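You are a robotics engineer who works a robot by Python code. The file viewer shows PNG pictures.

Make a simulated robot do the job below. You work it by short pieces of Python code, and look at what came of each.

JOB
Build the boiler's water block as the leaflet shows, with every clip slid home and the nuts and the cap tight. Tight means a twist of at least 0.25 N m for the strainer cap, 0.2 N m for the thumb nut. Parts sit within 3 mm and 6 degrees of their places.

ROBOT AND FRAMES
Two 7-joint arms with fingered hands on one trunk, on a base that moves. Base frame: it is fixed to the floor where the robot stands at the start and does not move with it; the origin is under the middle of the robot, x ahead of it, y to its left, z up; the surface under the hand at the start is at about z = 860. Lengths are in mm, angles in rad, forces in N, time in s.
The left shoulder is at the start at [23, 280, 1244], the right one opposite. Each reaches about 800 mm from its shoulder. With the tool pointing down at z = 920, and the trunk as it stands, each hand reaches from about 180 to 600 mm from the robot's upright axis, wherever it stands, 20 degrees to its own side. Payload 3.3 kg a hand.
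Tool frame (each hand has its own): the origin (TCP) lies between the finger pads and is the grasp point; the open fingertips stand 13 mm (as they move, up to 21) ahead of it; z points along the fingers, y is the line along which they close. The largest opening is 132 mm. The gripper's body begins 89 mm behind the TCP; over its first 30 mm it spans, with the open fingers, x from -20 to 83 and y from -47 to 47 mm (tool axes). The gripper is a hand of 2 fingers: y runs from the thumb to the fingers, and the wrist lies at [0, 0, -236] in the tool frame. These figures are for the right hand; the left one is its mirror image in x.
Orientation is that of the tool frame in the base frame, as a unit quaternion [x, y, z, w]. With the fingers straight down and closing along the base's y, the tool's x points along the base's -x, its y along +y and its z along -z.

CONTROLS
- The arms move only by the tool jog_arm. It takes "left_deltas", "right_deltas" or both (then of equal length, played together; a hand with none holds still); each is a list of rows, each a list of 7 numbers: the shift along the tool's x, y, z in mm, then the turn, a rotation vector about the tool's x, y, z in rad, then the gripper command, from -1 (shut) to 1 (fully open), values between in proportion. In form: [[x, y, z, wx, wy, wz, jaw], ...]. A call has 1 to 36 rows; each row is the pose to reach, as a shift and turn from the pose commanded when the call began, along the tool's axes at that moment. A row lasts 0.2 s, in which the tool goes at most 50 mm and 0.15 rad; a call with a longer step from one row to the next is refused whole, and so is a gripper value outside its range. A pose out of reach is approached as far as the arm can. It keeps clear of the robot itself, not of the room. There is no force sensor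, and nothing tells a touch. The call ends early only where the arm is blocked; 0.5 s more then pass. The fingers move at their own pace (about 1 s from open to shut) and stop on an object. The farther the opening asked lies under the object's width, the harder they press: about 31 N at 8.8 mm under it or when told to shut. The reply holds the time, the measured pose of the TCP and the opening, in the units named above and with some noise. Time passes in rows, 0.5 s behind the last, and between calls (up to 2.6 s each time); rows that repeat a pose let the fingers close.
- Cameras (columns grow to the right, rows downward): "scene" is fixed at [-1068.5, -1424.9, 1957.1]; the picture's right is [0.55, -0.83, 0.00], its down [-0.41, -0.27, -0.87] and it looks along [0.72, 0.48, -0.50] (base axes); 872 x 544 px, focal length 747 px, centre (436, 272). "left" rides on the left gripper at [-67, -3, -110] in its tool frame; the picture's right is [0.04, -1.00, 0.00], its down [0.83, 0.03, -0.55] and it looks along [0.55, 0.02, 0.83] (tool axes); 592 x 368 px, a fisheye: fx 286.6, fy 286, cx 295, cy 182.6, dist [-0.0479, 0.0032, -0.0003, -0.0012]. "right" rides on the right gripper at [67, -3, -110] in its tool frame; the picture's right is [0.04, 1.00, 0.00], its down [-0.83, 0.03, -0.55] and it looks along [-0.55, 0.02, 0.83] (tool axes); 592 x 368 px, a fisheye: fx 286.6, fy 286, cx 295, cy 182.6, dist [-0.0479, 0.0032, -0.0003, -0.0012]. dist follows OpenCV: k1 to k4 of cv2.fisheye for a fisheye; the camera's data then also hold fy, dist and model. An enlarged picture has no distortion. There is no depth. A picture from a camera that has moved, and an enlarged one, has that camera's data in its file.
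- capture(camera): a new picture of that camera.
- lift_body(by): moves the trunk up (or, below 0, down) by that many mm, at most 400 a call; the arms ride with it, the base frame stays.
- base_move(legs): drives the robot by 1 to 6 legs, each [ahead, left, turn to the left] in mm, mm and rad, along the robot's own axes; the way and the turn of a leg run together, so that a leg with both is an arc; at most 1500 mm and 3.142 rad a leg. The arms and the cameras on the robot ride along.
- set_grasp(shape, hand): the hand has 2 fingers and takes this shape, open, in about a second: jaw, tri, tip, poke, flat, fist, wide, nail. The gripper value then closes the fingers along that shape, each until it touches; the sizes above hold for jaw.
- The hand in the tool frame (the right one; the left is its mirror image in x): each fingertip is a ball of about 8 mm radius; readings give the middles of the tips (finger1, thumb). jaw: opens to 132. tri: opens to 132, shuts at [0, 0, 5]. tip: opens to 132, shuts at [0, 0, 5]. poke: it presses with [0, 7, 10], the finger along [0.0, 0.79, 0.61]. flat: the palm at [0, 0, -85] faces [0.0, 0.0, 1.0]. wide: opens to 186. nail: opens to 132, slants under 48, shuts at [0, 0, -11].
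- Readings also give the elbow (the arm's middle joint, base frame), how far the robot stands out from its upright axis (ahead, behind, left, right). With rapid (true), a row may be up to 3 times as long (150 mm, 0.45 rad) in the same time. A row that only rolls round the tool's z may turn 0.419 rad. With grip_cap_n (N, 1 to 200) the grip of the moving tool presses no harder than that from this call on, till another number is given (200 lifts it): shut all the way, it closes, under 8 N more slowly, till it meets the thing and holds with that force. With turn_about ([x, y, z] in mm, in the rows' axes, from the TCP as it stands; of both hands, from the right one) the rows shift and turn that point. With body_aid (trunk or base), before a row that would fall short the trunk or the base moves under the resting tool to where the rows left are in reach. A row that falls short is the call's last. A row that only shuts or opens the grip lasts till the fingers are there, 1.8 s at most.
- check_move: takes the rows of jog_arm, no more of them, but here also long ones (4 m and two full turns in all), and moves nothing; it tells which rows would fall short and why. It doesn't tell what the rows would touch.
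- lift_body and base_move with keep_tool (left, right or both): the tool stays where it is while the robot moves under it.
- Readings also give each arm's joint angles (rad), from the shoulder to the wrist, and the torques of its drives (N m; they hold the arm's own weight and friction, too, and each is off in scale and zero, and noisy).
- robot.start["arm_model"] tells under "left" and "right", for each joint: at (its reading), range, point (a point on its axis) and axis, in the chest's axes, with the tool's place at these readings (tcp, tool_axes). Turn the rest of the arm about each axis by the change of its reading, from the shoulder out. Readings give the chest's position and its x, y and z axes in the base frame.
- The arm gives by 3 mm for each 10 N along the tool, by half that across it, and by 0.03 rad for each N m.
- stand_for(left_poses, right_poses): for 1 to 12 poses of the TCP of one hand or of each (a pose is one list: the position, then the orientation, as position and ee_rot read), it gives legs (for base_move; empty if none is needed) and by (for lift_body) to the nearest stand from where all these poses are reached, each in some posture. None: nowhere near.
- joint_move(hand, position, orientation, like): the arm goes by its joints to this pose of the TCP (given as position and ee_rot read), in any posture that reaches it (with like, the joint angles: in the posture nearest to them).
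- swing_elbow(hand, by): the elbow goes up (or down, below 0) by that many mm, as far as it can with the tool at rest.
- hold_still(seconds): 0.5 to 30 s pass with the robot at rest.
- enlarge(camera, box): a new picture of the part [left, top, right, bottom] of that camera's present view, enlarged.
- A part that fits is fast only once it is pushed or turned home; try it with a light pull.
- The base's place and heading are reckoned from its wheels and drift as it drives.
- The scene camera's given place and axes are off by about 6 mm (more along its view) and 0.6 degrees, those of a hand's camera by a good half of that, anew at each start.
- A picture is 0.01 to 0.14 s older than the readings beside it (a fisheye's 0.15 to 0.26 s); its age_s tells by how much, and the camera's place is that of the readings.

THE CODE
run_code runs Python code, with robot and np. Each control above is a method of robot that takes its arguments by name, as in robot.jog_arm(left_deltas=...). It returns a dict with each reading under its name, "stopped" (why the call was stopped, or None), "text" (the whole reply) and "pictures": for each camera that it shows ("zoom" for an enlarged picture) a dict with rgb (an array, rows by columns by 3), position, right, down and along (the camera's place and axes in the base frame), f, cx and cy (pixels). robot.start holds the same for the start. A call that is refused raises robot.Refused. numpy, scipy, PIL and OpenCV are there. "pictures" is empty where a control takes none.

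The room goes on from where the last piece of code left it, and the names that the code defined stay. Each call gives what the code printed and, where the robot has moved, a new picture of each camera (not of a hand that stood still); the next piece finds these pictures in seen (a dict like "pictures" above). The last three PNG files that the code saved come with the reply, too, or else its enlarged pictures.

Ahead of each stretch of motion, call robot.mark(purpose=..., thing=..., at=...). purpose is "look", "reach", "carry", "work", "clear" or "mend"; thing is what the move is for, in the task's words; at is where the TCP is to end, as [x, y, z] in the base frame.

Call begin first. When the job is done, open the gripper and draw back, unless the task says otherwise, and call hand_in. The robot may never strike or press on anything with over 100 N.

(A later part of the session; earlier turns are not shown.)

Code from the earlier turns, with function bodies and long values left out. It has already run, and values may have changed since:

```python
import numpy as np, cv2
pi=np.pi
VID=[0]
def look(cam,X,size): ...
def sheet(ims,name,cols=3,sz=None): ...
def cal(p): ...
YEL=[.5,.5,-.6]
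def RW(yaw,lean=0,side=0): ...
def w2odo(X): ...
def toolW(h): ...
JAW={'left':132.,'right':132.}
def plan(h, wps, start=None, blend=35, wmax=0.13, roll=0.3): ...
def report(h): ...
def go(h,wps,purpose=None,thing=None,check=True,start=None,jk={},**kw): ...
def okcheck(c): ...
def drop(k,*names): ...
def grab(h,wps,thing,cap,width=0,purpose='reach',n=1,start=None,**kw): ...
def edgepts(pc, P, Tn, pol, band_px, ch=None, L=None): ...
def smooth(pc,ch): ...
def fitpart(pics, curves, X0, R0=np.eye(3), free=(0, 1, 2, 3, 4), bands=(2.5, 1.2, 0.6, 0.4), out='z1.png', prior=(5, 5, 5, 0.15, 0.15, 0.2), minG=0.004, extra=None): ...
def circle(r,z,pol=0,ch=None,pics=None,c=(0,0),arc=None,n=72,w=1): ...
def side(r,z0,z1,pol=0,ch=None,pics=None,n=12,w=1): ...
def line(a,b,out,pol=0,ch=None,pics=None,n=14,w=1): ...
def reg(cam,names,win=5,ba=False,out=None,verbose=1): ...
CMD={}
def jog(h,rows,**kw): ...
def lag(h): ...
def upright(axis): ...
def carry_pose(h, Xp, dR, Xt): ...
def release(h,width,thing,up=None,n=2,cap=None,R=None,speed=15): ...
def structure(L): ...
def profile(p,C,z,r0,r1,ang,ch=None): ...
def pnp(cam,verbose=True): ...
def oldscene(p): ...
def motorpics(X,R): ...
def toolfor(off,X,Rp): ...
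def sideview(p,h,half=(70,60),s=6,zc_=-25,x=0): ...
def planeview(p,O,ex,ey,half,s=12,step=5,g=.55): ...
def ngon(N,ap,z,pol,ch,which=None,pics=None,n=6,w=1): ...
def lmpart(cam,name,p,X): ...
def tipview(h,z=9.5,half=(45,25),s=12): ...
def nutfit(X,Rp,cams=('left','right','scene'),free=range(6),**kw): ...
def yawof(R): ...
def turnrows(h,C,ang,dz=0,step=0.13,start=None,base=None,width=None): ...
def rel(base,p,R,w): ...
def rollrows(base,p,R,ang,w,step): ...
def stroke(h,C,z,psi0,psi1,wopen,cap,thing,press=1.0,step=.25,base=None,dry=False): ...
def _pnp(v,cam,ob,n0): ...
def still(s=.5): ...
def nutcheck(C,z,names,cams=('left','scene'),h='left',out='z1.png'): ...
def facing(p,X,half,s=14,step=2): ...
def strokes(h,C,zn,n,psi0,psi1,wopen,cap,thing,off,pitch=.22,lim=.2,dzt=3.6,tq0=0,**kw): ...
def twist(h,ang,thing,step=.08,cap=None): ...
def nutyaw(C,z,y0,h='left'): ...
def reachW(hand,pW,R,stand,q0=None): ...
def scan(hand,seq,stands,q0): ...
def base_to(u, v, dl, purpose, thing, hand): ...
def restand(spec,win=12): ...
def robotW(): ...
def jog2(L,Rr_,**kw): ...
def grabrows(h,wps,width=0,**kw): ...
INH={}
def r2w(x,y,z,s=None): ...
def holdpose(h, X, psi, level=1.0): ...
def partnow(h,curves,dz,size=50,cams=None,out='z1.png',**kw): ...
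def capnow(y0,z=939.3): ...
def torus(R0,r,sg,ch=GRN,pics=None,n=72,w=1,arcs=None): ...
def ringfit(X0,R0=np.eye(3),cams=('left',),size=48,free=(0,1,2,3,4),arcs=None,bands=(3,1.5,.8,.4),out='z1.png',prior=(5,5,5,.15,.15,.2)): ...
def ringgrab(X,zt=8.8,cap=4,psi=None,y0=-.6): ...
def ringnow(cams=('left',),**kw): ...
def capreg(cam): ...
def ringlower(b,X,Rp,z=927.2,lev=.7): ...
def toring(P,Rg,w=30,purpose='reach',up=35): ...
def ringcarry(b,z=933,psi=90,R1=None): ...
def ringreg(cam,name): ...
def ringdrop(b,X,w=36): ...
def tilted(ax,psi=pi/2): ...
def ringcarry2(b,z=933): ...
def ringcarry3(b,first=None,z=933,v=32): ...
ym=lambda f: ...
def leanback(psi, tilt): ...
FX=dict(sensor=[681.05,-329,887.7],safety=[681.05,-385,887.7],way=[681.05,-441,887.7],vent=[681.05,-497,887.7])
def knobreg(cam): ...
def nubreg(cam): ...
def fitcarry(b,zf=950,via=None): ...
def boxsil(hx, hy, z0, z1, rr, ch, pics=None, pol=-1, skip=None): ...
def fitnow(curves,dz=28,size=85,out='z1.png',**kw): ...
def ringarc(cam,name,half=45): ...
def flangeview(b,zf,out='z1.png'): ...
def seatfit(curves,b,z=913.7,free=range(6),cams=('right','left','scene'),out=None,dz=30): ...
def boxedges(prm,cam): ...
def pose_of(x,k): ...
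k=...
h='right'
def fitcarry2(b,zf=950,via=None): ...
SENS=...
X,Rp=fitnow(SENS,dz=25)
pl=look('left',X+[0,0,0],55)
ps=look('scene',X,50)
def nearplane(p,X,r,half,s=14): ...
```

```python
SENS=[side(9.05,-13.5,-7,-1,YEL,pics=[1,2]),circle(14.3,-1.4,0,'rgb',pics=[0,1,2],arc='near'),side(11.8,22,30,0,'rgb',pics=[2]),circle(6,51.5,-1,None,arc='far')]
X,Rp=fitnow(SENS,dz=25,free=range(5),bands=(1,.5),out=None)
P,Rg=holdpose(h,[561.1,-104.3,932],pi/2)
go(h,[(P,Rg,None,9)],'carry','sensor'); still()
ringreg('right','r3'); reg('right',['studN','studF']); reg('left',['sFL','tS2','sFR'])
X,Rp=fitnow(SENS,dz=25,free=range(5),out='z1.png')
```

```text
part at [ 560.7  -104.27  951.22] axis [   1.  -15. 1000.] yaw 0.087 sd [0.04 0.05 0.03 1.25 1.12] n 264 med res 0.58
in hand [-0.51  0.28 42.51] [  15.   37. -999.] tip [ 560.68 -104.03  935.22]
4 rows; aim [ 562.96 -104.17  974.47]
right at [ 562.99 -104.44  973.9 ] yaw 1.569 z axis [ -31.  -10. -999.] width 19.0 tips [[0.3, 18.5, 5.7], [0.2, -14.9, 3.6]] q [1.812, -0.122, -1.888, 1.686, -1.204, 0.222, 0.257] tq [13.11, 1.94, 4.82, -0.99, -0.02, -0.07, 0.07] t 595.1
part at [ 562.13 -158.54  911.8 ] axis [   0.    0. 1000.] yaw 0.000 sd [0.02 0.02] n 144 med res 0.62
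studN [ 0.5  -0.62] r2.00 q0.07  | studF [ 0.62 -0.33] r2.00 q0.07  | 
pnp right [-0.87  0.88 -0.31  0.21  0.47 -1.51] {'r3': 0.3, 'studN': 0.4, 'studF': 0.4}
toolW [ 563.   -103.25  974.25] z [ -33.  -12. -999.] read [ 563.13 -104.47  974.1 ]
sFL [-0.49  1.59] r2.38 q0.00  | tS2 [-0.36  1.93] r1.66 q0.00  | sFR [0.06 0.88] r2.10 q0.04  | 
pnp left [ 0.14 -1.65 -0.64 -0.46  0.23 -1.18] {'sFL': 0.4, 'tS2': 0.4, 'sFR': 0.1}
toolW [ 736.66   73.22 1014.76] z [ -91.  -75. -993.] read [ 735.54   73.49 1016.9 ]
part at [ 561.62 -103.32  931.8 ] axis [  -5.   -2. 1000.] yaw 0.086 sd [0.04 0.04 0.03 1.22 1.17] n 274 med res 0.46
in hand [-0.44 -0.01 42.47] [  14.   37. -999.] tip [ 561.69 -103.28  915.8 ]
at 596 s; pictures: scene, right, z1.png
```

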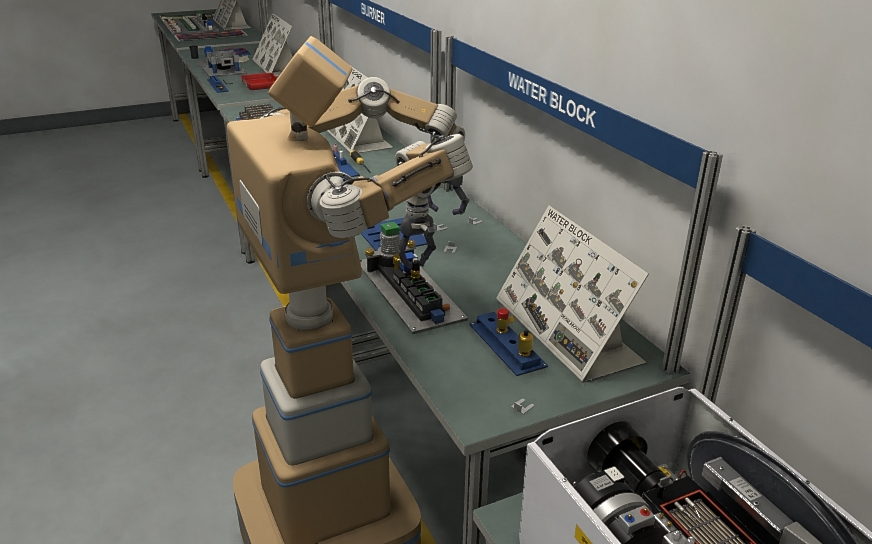

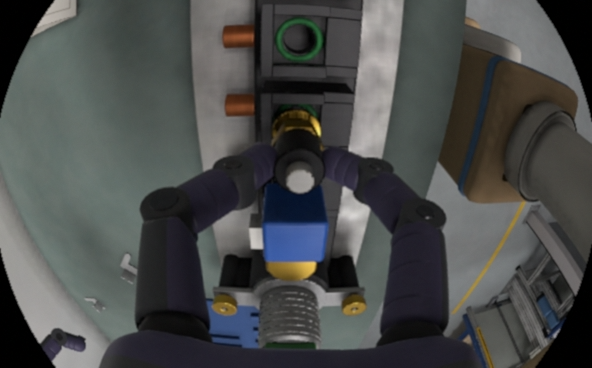

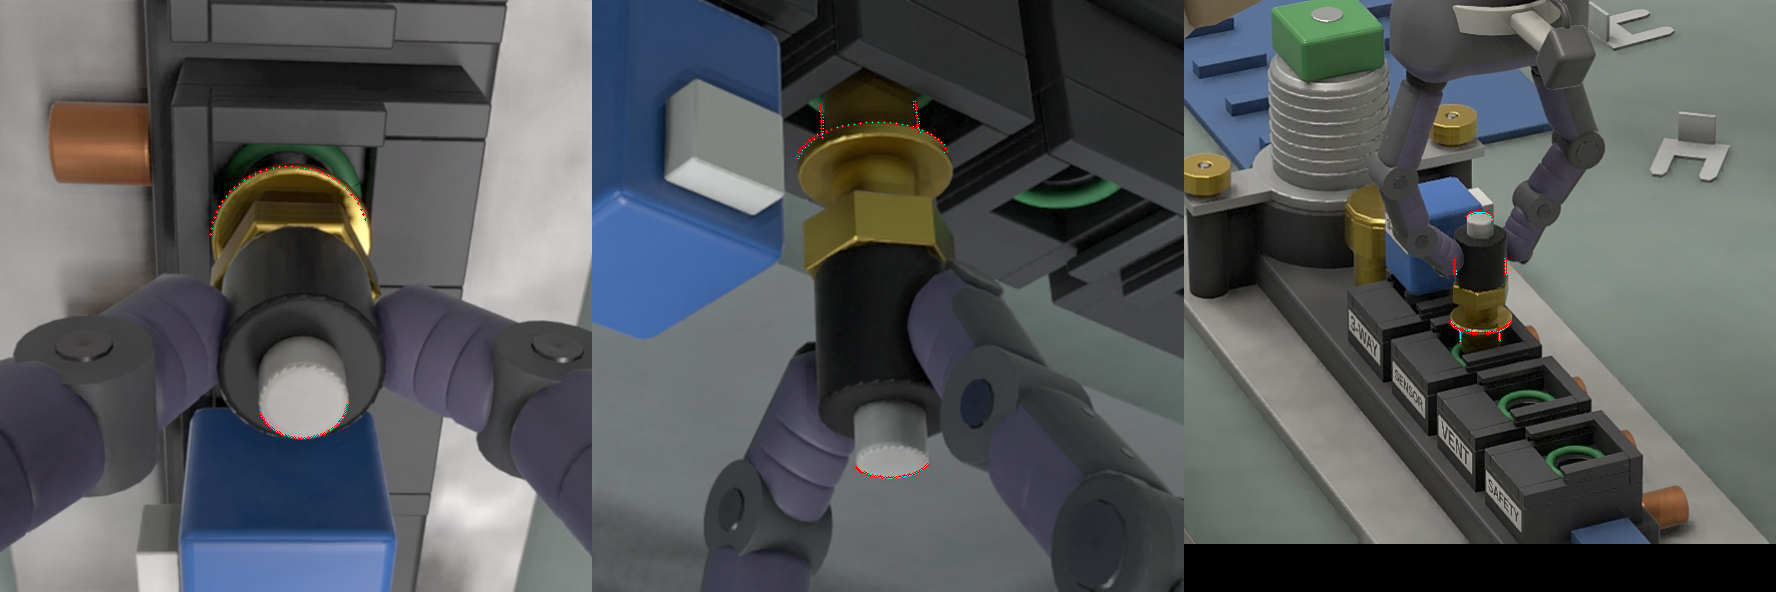

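```python
t,R=toolW(h); d=np.array([561.05,-104.2,0])-X*[1,1,0]
go(h,[(t+d+[0,0,-1.5],None,None,3),(t+d+[0,0,915.3-X[2]-3.5],None,None,4.5)],'work','sensor',blend=1); still()
ringreg('right','r3'); reg('right',['studN','studF']); reg('left',['sFL','tS2','sFR']); lag(h)
SENS2=[side(11.8,22,30,0,'rgb',pics=[2]),circle(6,51.5,-1,None,arc='far'),circle(11.8,43.6,0,'rgb',arc='near',pics=[0,1]),circle(14.3,1.1,0,'rgb',pics=[0],arc=(205,335))]
X,Rp=fitnow(SENS2,dz=25,free=range(5),out='z1.png')
```

```text
7 rows; aim [ 562.43 -104.13  954.25]
right at [ 561.97 -105.08  957.4 ] yaw 1.569 z axis [ -31.  -10. -999.] width 19.3 tips [[-0.3, 17.7, 5.1], [-0.3, -14.7, 4.0]] q [1.772, -0.129, -1.916, 1.67, -1.185, 0.183, 0.246] tq [9.86, -0.04, 2.8, -1.1, 0.33, -0.34, 0.01] t 597.2
part at [ 562.54 -158.72  911.8 ] axis [   0.    0. 1000.] yaw 0.000 sd [0.02 0.02] n 144 med res 0.69
studN [ 1.02 -0.83] r2.00 q0.07  | studF [ 1.05 -0.84] r2.00 q0.03  | 
pnp right [-1.4   1.04 -0.2   0.33 -0.3  -1.16] {'r3': 0.3, 'studN': 0.4, 'studF': 0.4}
toolW [ 562.48 -103.64  957.34] z [ -32.   -9. -999.] read [ 561.97 -105.08  957.4 ]
sFL [-0.46  1.53] r2.38 q0.00  | tS2 [-0.34  1.87] r1.66 q0.00  | sFR [0.13 0.95] r2.10 q0.08 DROPPED | 
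pnp left [-0.01 -1.31 -0.42 -2.03 -0.25 -1.98] {'sFL': 0.1, 'tS2': 0.1}
toolW [ 736.16   73.27 1014.92] z [ -91.  -77. -993.] read [ 735.14   73.36 1016.8 ]
actual-commanded [-0.84  2.81  2.91] [ 5.2  -1.71 -1.13]
part at [ 560.79 -102.96  915.99] axis [  -0.  -23. 1000.] yaw 0.087 sd [0.09 0.06 0.04 1.43 1.94] n 216 med res 0.55
in hand [-1.06  0.37 41.38] [  32.   32. -999.] tip [ 560.79 -102.6   899.99]
at 598 s; pictures: scene, right, z1.png
```

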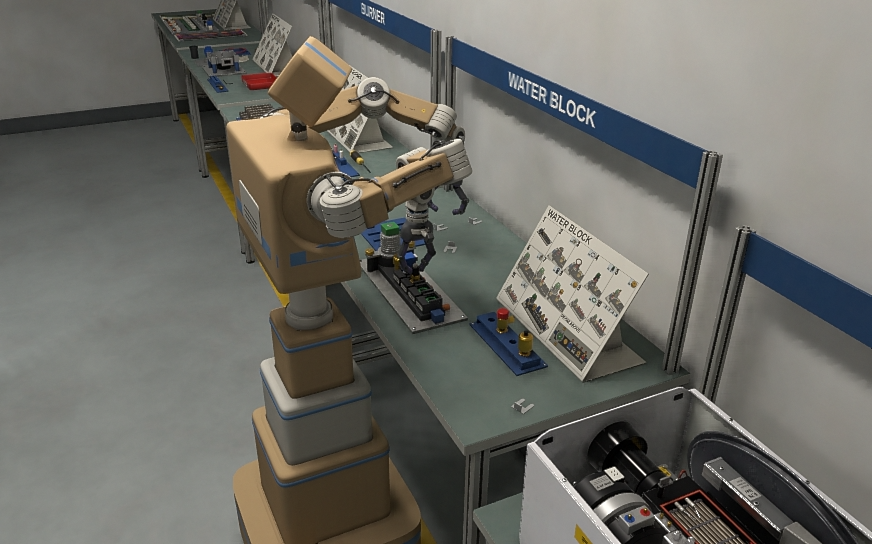

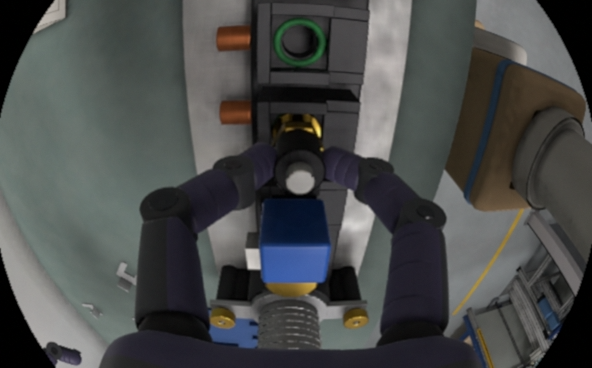

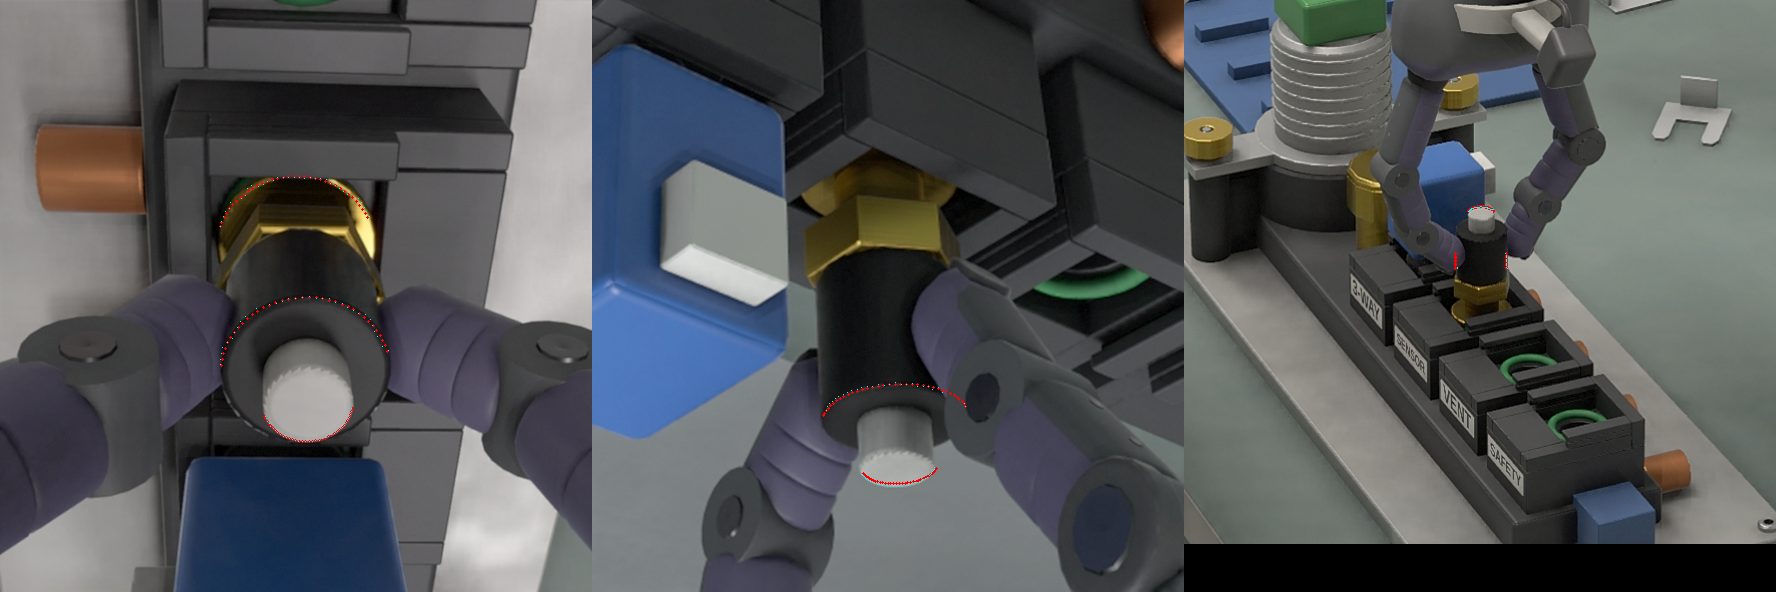

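```python
def letgo(h,width,thing,up=34,speed=14):
    t,R=toolW(h); base=CMD[h]; Rc=base[1]
    # take the load off, open, lift; all relative to the commanded pose
    t1=np.r_[base[0][:2]+.5*(t-base[0])[:2]*0,t[2]-0.3]
    rows=[rel(base,t1,Rc,JAW[h]),rel(base,t1,Rc,width),rel(base,t1,Rc,width)]; JAW[h]=width
    r2,poses=plan(h,[(t1+[0,0,up],None,None,speed)],start=(t1,Rc)); rows+=[rel(base,p,R_,w) for p,R_,w in poses]
    robot.mark(purpose='clear',thing=thing,at=[float(x) for x in w2odo(poses[-1][0])]); jog(h,rows); report(h)
letgo(h,44,'sensor',up=36)
V=np.array(FX['vent'])
go(h,[([600,-220,1005],RW(pi/2),52,45),([V[0]-.4,V[1]+.4,988],None,None,45),([V[0]-.4,V[1]+.4,958],None,None,16)],'reach','air vent',blend=[50,20]); still()
reg('right',['sFR','rS1']); knobreg('right'); pnp('right'); print(toolW(h))
tipview(h).save('z2.png')
reg('left',['sFL','tS2','sFR'])
X0=np.array([561,-104,915.7])
fitpart([look('left',X0+[0,0,25],85),look('scene',X0+[0,0,25],60)],[side(11.8,22,40,0,'rgb',pics=[0,1]),circle(6,51.5,-1,None,arc='far'),circle(11.8,43.6,0,'rgb',arc='near',pics=[0])],X0,free=range(5),bands=(2,1,.5),out='z1.png')
```

```text
right at [ 562.68 -104.51  994.1 ] yaw 1.566 z axis [ -34.  -11. -999.] width 45.3 tips [[0.3, 30.6, 4.9], [-0.7, -30.0, 4.8]] q [1.848, -0.108, -1.847, 1.707, -1.234, 0.255, 0.265] tq [12.94, 1.81, 4.61, -1.18, -0.13, 0.07, 0.06] t 600.4
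13 rows; aim [ 680.65 -496.6   958.  ]
right at [ 682.64 -495.58  957.5 ] yaw 1.574 z axis [    1.    -3. -1000.] width 51.9 tips [[0.2, 34.1, 5.3], [0.1, -34.6, 4.2]] q [1.876, 0.82, -2.224, 1.482, -1.155, 0.23, -0.909] tq [12.96, -2.31, 4.01, -1.66, 0.06, 0.01, -0.02] t 604.0
sFR [2.1  0.71] r2.25 q0.04  | rS1 [2.07 0.76] r1.49 q0.03  | 
pnp right [-0.86 -0.39 -0.08 -0.23  1.16  3.52] {'sFR': 0.4, 'rS1': 0.4}
toolW [ 682.41 -495.4   958.11] z [    1.    -3. -1000.] read [ 682.78 -495.61  957.1 ]
part at [ 681.89 -496.76  949.5 ] axis [   0.    0. 1000.] yaw 0.000 sd [0.02 0.02] n 36 med res 0.54
pnp right [-2.02 -0.65 -0.12 -0.    0.94 -0.36] {'sFR': 0.2, 'rS1': 0.2, 'knob': 0.2}
(array([ 681.54, -495.62,  958.09]), array([[ 0., -1.,  0.],
       [-1., -0., -0.],
       [ 0., -0., -1.]]))
sFL [1.73 0.23] r2.37 q0.01  | tS2 [1.63 0.27] r1.66 q0.00  | sFR [1.98 2.08] r2.16 q0.04  | 
pnp left [-1.08  0.31  0.05 -2.02  1.83  0.79] {'sFL': 0.4, 'tS2': 0.4, 'sFR': 0.1}
toolW [ 736.81   71.55 1015.14] z [ -91.  -73. -993.] read [ 735.64   72.02 1016.6 ]
part at [ 560.38 -104.74  915.9 ] axis [  13.   13. 1000.] yaw -0.000 sd [0.18 0.18 0.05 3.77 3.76] n 154 med res 0.32
at 605 s; pictures: scene, right, z2.png, z1.png
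```

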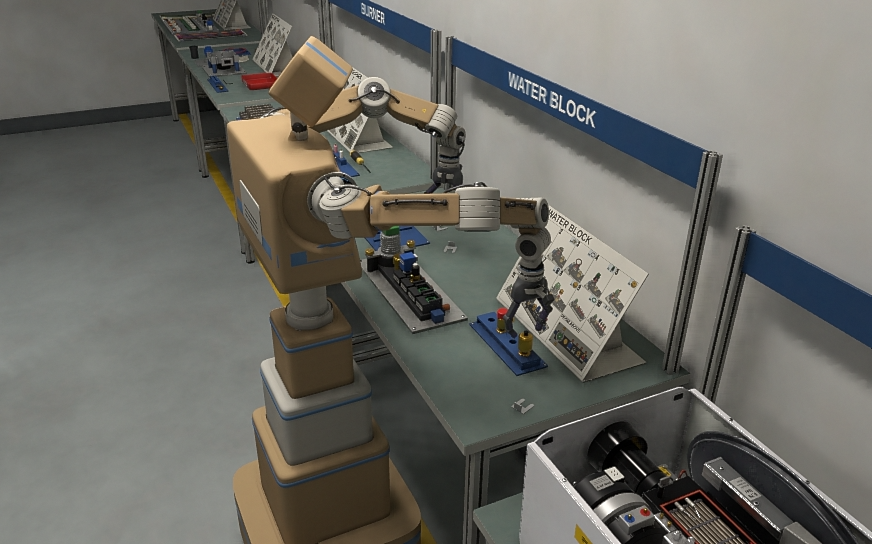

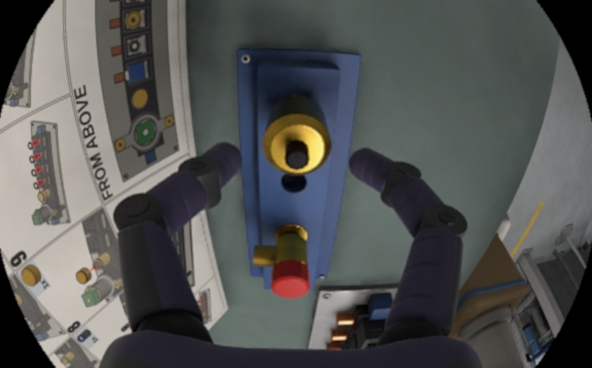

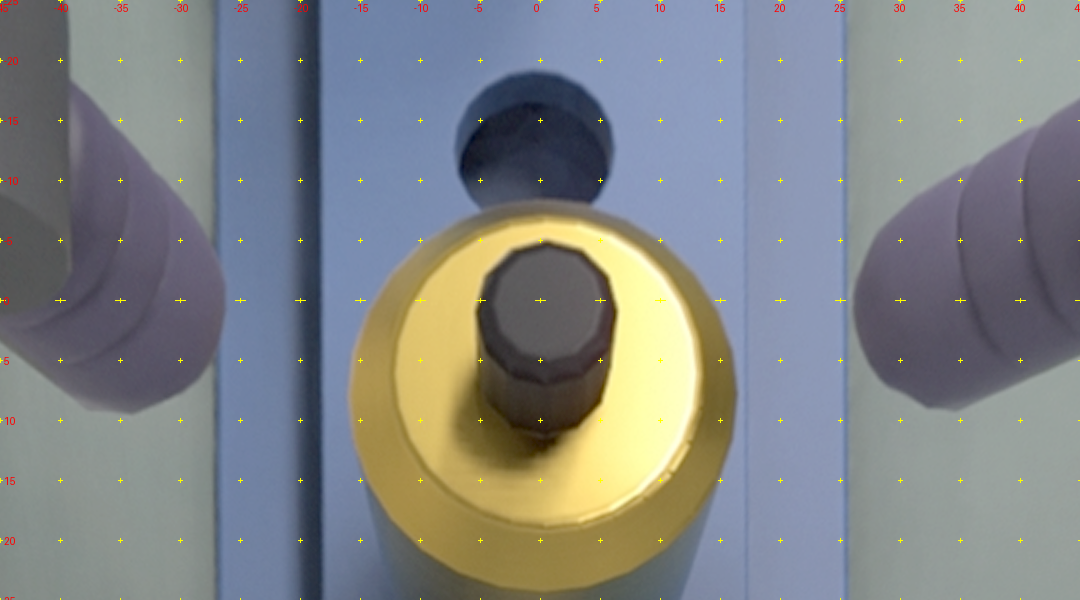

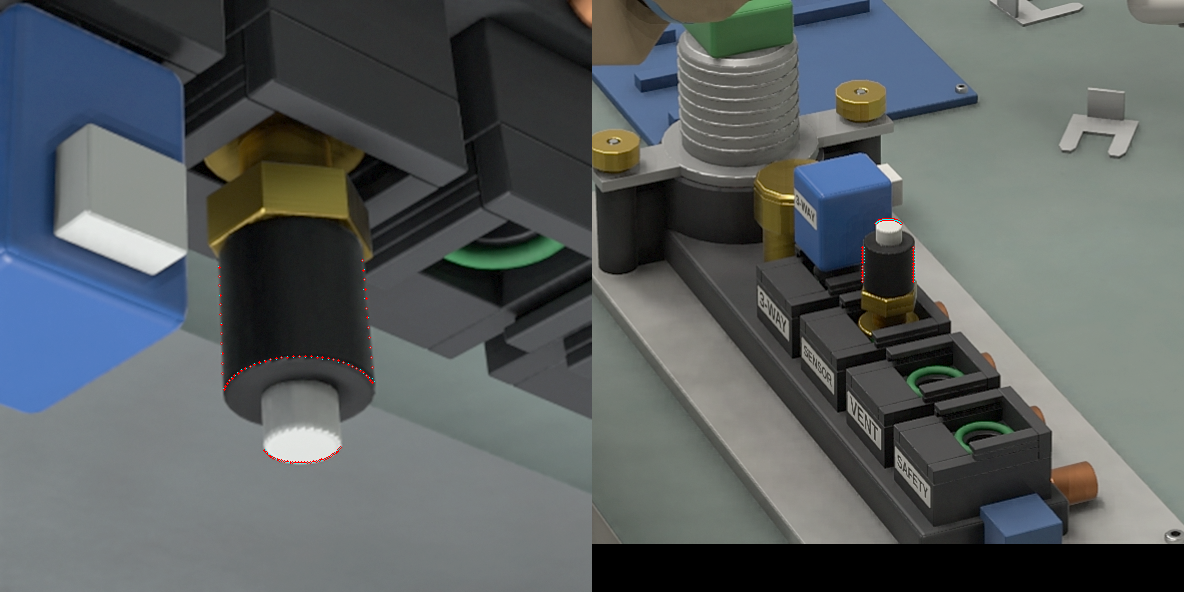

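```python
b_thing='air vent'
V=np.array([681.0,-497.0,887.7])
grab(h,[([V[0]-.1,V[1]+.3,932.5],RW(pi/2),None,12)],'air vent',20); still()
reg('right',['sFR','rS1']); t,R=toolW(h); print(t)
INH[h]=(R.T@(V-t),R.T); print(INH[h][0])
VENT=[circle(5.8,61.8,1,None,arc='far'),side(18,16,44,-1,YEL),circle(18,46.3,-1,YEL,arc='far',pics=[0])]
X,Rp=fitpart([look('right',V+[0,0,35],85),look('scene',V+[0,0,30],60)],VENT,V,free=(0,1,3,4),bands=(2,1,.5),out='z1.png')
tipview(h).save('z2.png')
```

```text
6 rows; aim [ 680.9 -496.7  932.5]
right at [ 681.7  -496.89  931.9 ] yaw 1.574 z axis [    1.    -3. -1000.] width 32.2 tips [[-0.4, 22.7, 5.9], [-0.3, -23.5, 4.0]] q [1.784, 0.824, -2.175, 1.447, -1.134, 0.185, -0.932] tq [13.99, -1.42, 4.31, -1.35, 0.0, -0.1, 0.05] t 607.2
sFR [1.06 1.28] r2.27 q0.04  | rS1 [1.05 1.4 ] r1.50 q0.06  | 
pnp right [-0.48 -0.74 -0.23 -0.31  0.72  1.8 ] {'sFR': 0.4, 'rS1': 0.5}
toolW [ 681.66 -495.78  932.18] z [    1.    -4. -1000.] read [ 681.78 -496.83  932.  ]
[ 681.66 -495.78  932.18]
[ 1.03  0.69 44.48]
part at [ 681.81 -493.33  887.7 ] axis [ -1. -53. 999.] yaw -0.000 sd [0.08 0.12 2.32 1.74] n 147 med res 0.44
at 608 s; pictures: scene, right, z1.png, z2.png
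```

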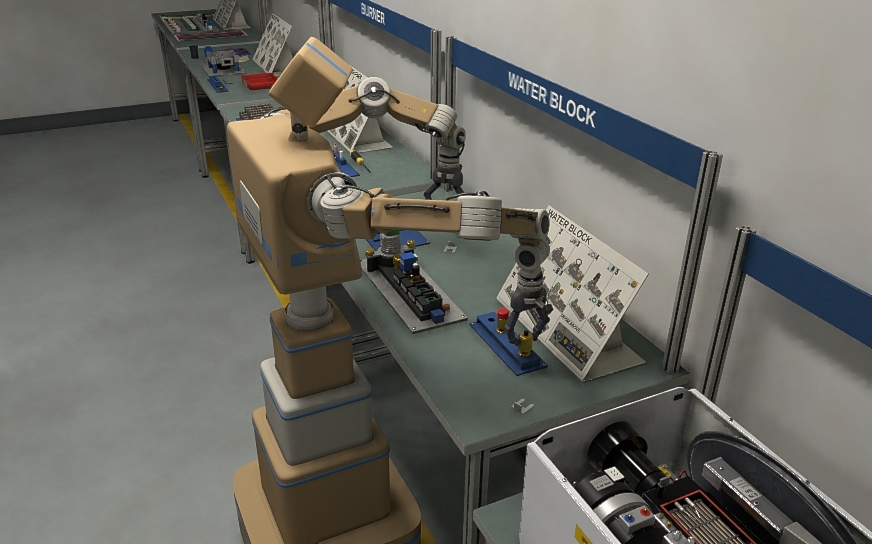

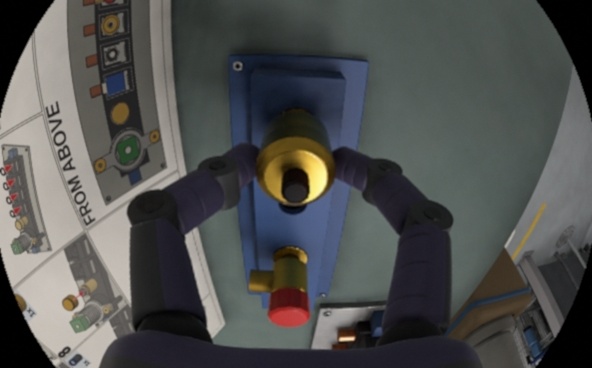

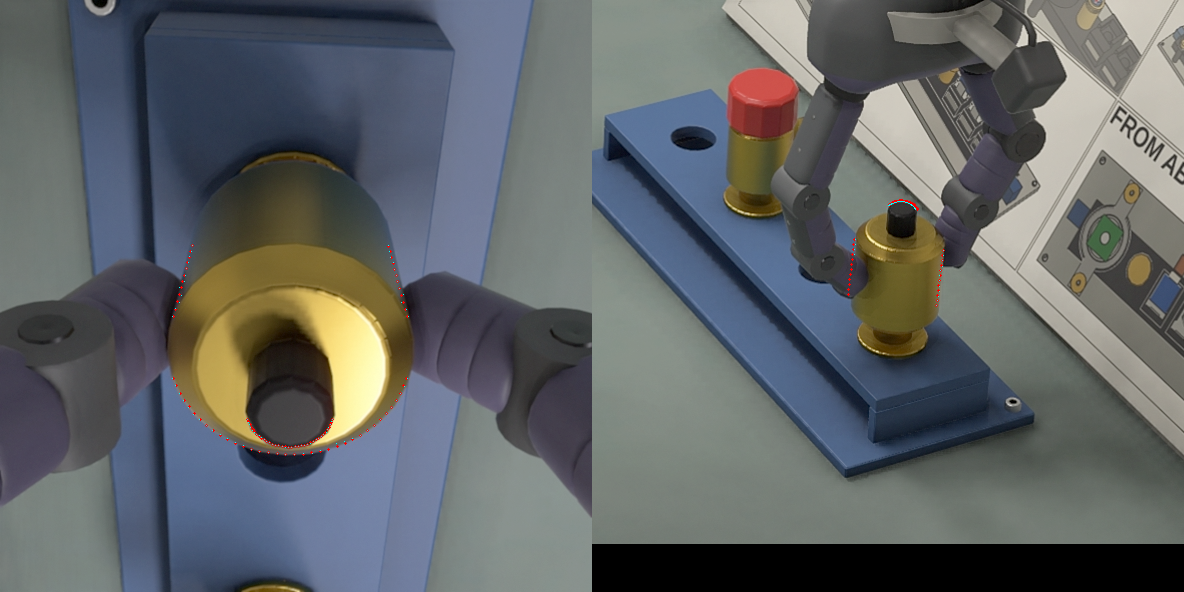

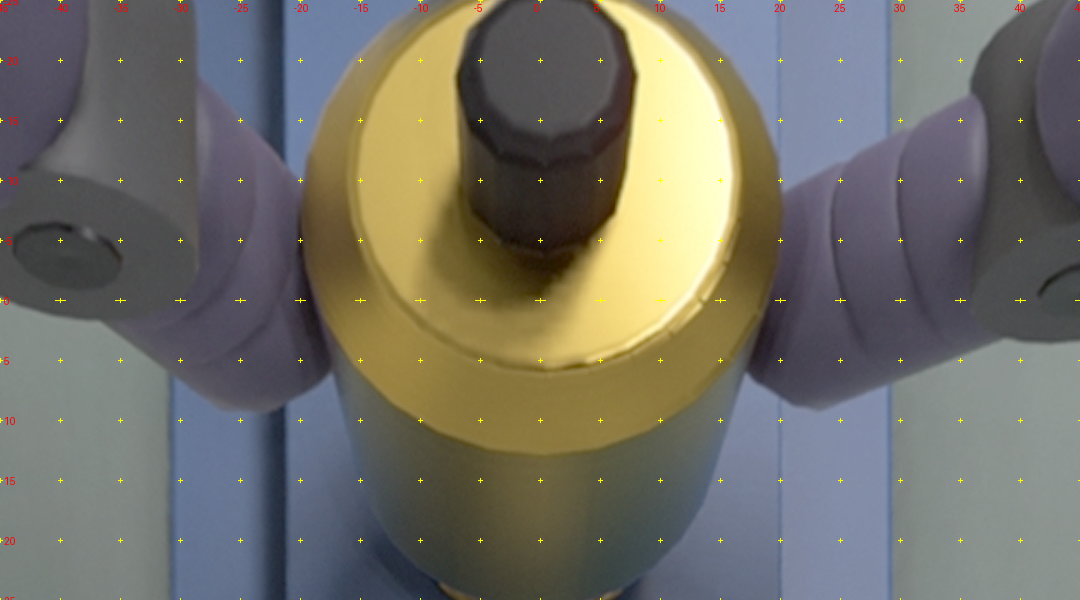

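```python
t,R=toolW(h)
fitcarry2('b3',zf=948,via=[([622,-425,t[2]+72],None,None,40)])
ringreg('right','r4'); reg('right',['studN','studF','sFR']); reg('left',['sFL','tS2','sFR'])
VENT=[side(9.05,-13.5,-7,-1,YEL,pics=[1,2]),circle(14.3,-1.4,0,'rgb',pics=[0,1,2],arc='near'),side(18,16,30,-1,YEL),circle(5.8,61.8,1,None,arc='far')]
X,Rp=fitnow(VENT,dz=30,free=range(5),bands=(3,2,1,.5))
```

```text
17 rows; aim [ 561.66 -156.82  992.48]
right at [ 561.99 -156.04  995.  ] yaw 1.565 z axis [   -3.    -5. -1000.] width 31.6 tips [[-0.4, 22.7, 5.9], [0.2, -22.8, 3.7]] q [1.873, 0.068, -1.852, 1.934, -1.23, 0.183, 0.309] tq [13.51, 1.64, 4.68, -1.14, -0.05, -0.07, 0.04] t 612.1
part at [ 562.1  -212.82  911.8 ] axis [   0.    0. 1000.] yaw 0.000 sd [0.02 0.02] n 144 med res 0.75
studN [ 1.77 -3.45] r2.00 q0.07 DROPPED | studF [ 0.94 -2.91] r2.00 q0.06  | sFR [2.44 4.94] r2.23 q0.14 DROPPED | 
pnp right [-1.51  1.31  0.28  1.93  1.51 -1.78] {'r4': 0.1, 'studF': 0.0}
toolW [ 562.07 -155.66  995.71] z [   -1.    -3. -1000.] read [ 562.53 -156.89  995.8 ]
sFL [-0.17  1.46] r2.38 q0.00  | tS2 [0.04 1.5 ] r1.66 q0.00  | sFR [-0.88  0.32] r2.10 q0.04  | 
pnp left [-0.02 -1.34 -0.57  0.47  0.32  1.28] {'sFL': 0.3, 'tS2': 0.4, 'sFR': 0.1}
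toolW [ 736.67   72.94 1014.8 ] z [ -91.  -75. -993.] read [ 736.44   73.   1016.1 ]
part at [ 562.46 -156.59  952.2 ] axis [  -2.   -7. 1000.] yaw -0.013 sd [0.05 0.05 0.03 1.2  1.17] n 297 med res 0.77
in hand [ 0.81 -0.46 43.51] [   10.     3. -1000.] tip [ 562.49 -156.47  936.2 ]
at 613 s; pictures: scene, right, z1.png
```

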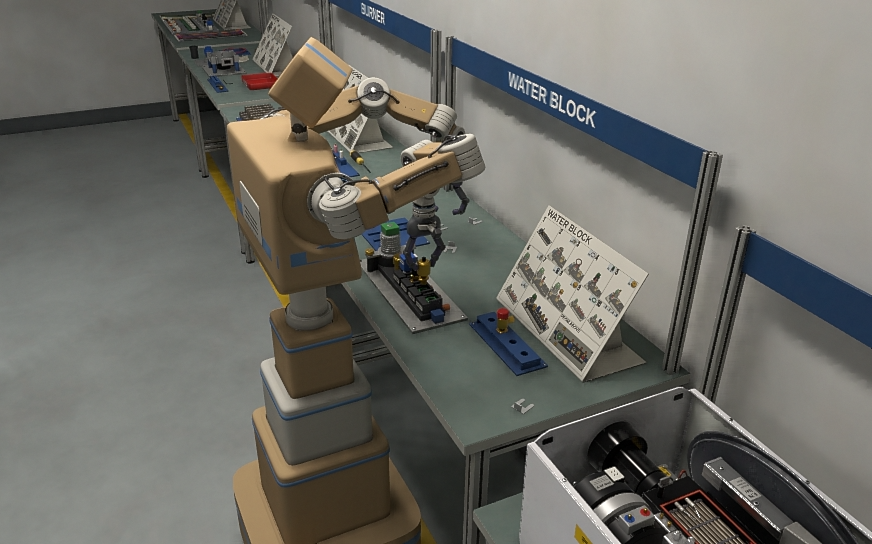

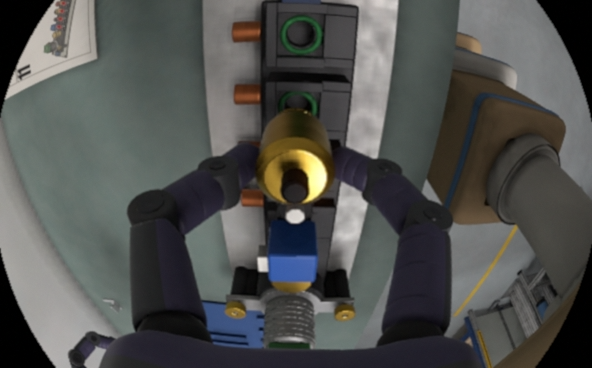

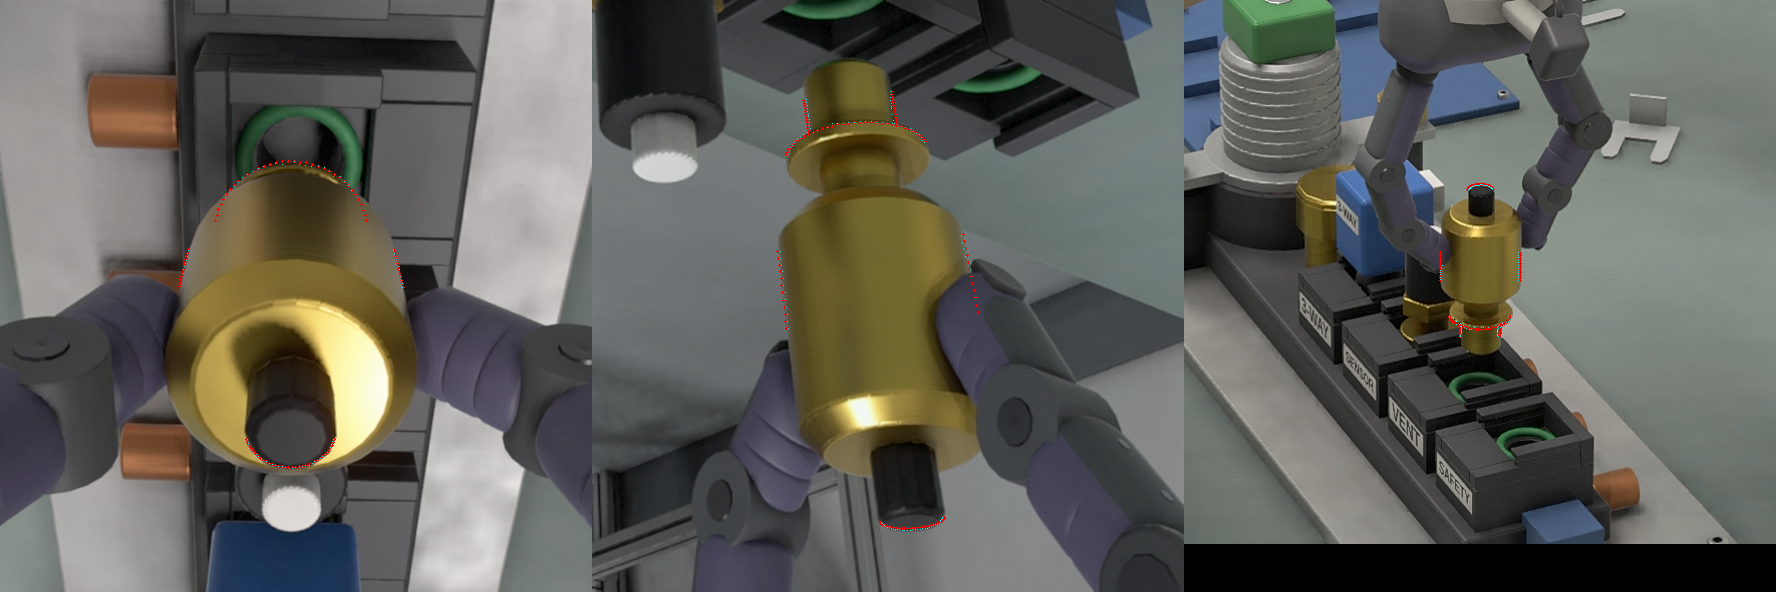

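```python
P,Rg=holdpose(h,[561.1,-157.9,932],pi/2)
go(h,[(P,Rg,None,9)],'carry','air vent'); still()
ringreg('right','r4'); reg('right',['studN','studF']); reg('left',['sFL','tS2','sFR'])
VENT=[side(9.05,-11,-7,-1,YEL,pics=[1,2]),circle(14.2,-1.4,0,'rgb',pics=[1,2],arc='near'),side(17.8,16,30,-1,YEL),circle(5.8,61.8,1,None,arc='far')]
X,Rp=fitnow(VENT,dz=30,free=range(5))
```

```text
4 rows; aim [ 560.78 -156.65  975.5 ]
right at [ 563.44 -157.97  974.4 ] yaw 1.574 z axis [   -4.    -3. -1000.] width 31.6 tips [[-0.4, 22.7, 5.9], [0.2, -22.8, 3.7]] q [1.824, 0.065, -1.888, 1.92, -1.211, 0.131, 0.286] tq [13.07, 1.56, 4.9, -0.53, 0.0, -0.12, 0.03] t 613.7
part at [ 560.83 -211.53  911.8 ] axis [   0.    0. 1000.] yaw 0.000 sd [0.02 0.02] n 144 med res 0.74
studN [ 0.54 -2.06] r2.00 q0.06  | studF [-0.28 -1.68] r2.00 q0.04  | 
pnp right [-0.42  0.16  0.39  1.16  0.69 -1.42] {'r4': 0.2, 'studN': 0.6, 'studF': 0.6}
toolW [ 561.67 -158.07  974.92] z [   -3.    -4. -1000.] read [ 563.27 -158.07  974.5 ]
sFL [-0.15  1.47] r2.38 q0.00  | tS2 [0.04 1.5 ] r1.66 q0.00  | sFR [-0.86  0.37] r2.12 q0.04  | 
pnp left [-0.02 -1.36 -0.54  0.49  0.35  1.26] {'sFL': 0.3, 'tS2': 0.4, 'sFR': 0.1}
toolW [ 736.67   72.92 1014.83] z [ -91.  -75. -993.] read [ 736.44   73.   1016.2 ]
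part at [ 562.08 -159.16  930.98] axis [  -1.    1. 1000.] yaw -0.005 sd [0.06 0.09 0.03 1.84 1.38] n 276 med res 0.55
in hand [ 0.9  -0.56 43.95] [    3.     4. -1000.] tip [ 562.09 -159.17  914.98]
at 614 s; pictures: scene, right, z1.png
```

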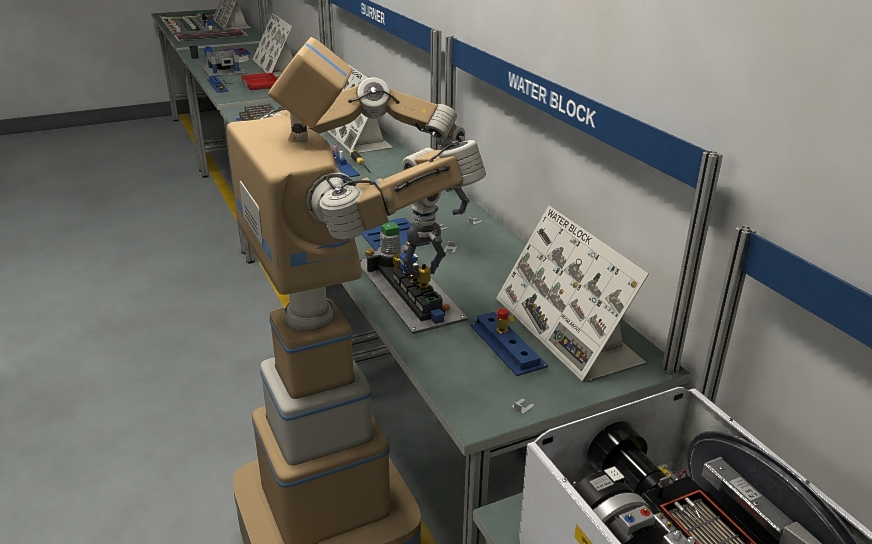

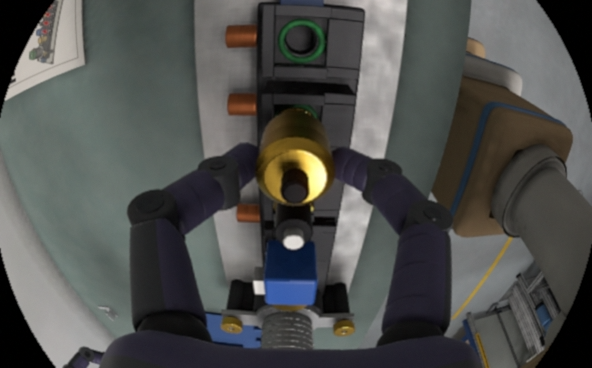

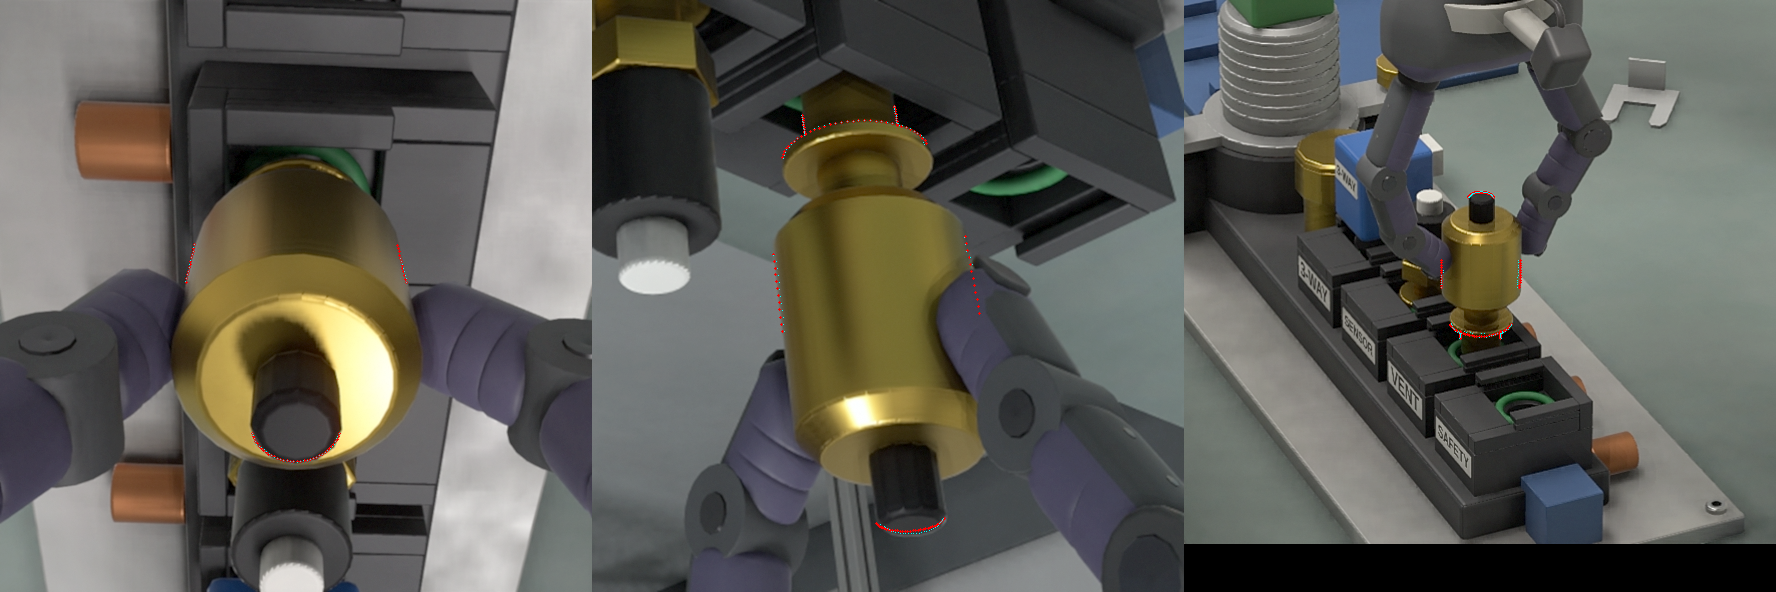

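```python
t,R=toolW(h); d=np.array([561.05,-157.95,0])-X*[1,1,0]
go(h,[(t+d+[0,0,-.7],None,None,2),(t+d+[0,0,915.5-X[2]-3.5],None,None,4.5)],'work','air vent',blend=.5); still()
ringreg('right','r4'); reg('right',['studN','studF']); reg('left',['sFL','tS2','sFR']); lag(h)
VENT2=[side(17.8,16,30,-1,YEL),circle(5.8,61.8,1,None,arc='far')]
X,Rp=fitnow(VENT2,dz=30,free=range(5))
```

```text
7 rows; aim [ 560.63 -156.87  955.94]
right at [ 561.69 -158.01  959.7 ] yaw 1.574 z axis [   -2.    -4. -1000.] width 31.7 tips [[-0.4, 22.7, 5.9], [0.2, -22.8, 3.7]] q [1.784, 0.049, -1.913, 1.897, -1.197, 0.091, 0.276] tq [10.07, 0.05, 3.34, -1.17, 0.41, -0.33, 0.0] t 615.9
part at [ 562.32 -211.16  911.8 ] axis [   0.    0. 1000.] yaw 0.000 sd [0.02 0.01] n 144 med res 0.59
studN [1.05 2.01] r2.00 q0.08 DROPPED | studF [1.83 2.21] r2.00 q0.07  | 
pnp right [-1.76  0.26 -0.49 -1.13  1.82 -2.03] {'r4': 0.1, 'studF': 0.1}
toolW [ 560.95 -155.89  959.23] z [   -4.    -6. -1000.] read [ 561.83 -158.04  959.8 ]
sFL [-0.2   1.48] r2.38 q0.00  | tS2 [-0.01  1.53] r1.66 q0.00  | sFR [-0.8   0.45] r2.13 q0.08 DROPPED | 
pnp left [-0.1  -0.98 -0.34 -1.51 -0.13  0.56] {'sFL': 0.1, 'tS2': 0.1}
toolW [ 736.1    72.99 1015.  ] z [ -91.  -77. -993.] read [ 735.96   72.82 1016.  ]
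actual-commanded [-0.82  3.28  3.63] [1.36 0.86 2.66]
part at [ 561.32 -156.22  916.76] axis [  -5.  -22. 1000.] yaw -0.004 sd [0.08 0.16 0.04 3.16 1.73] n 153 med res 0.70
in hand [ 0.08 -0.55 42.47] [   28.    10. -1000.] tip [ 561.41 -155.87  900.77]
at 616 s; pictures: scene, right, z1.png
```

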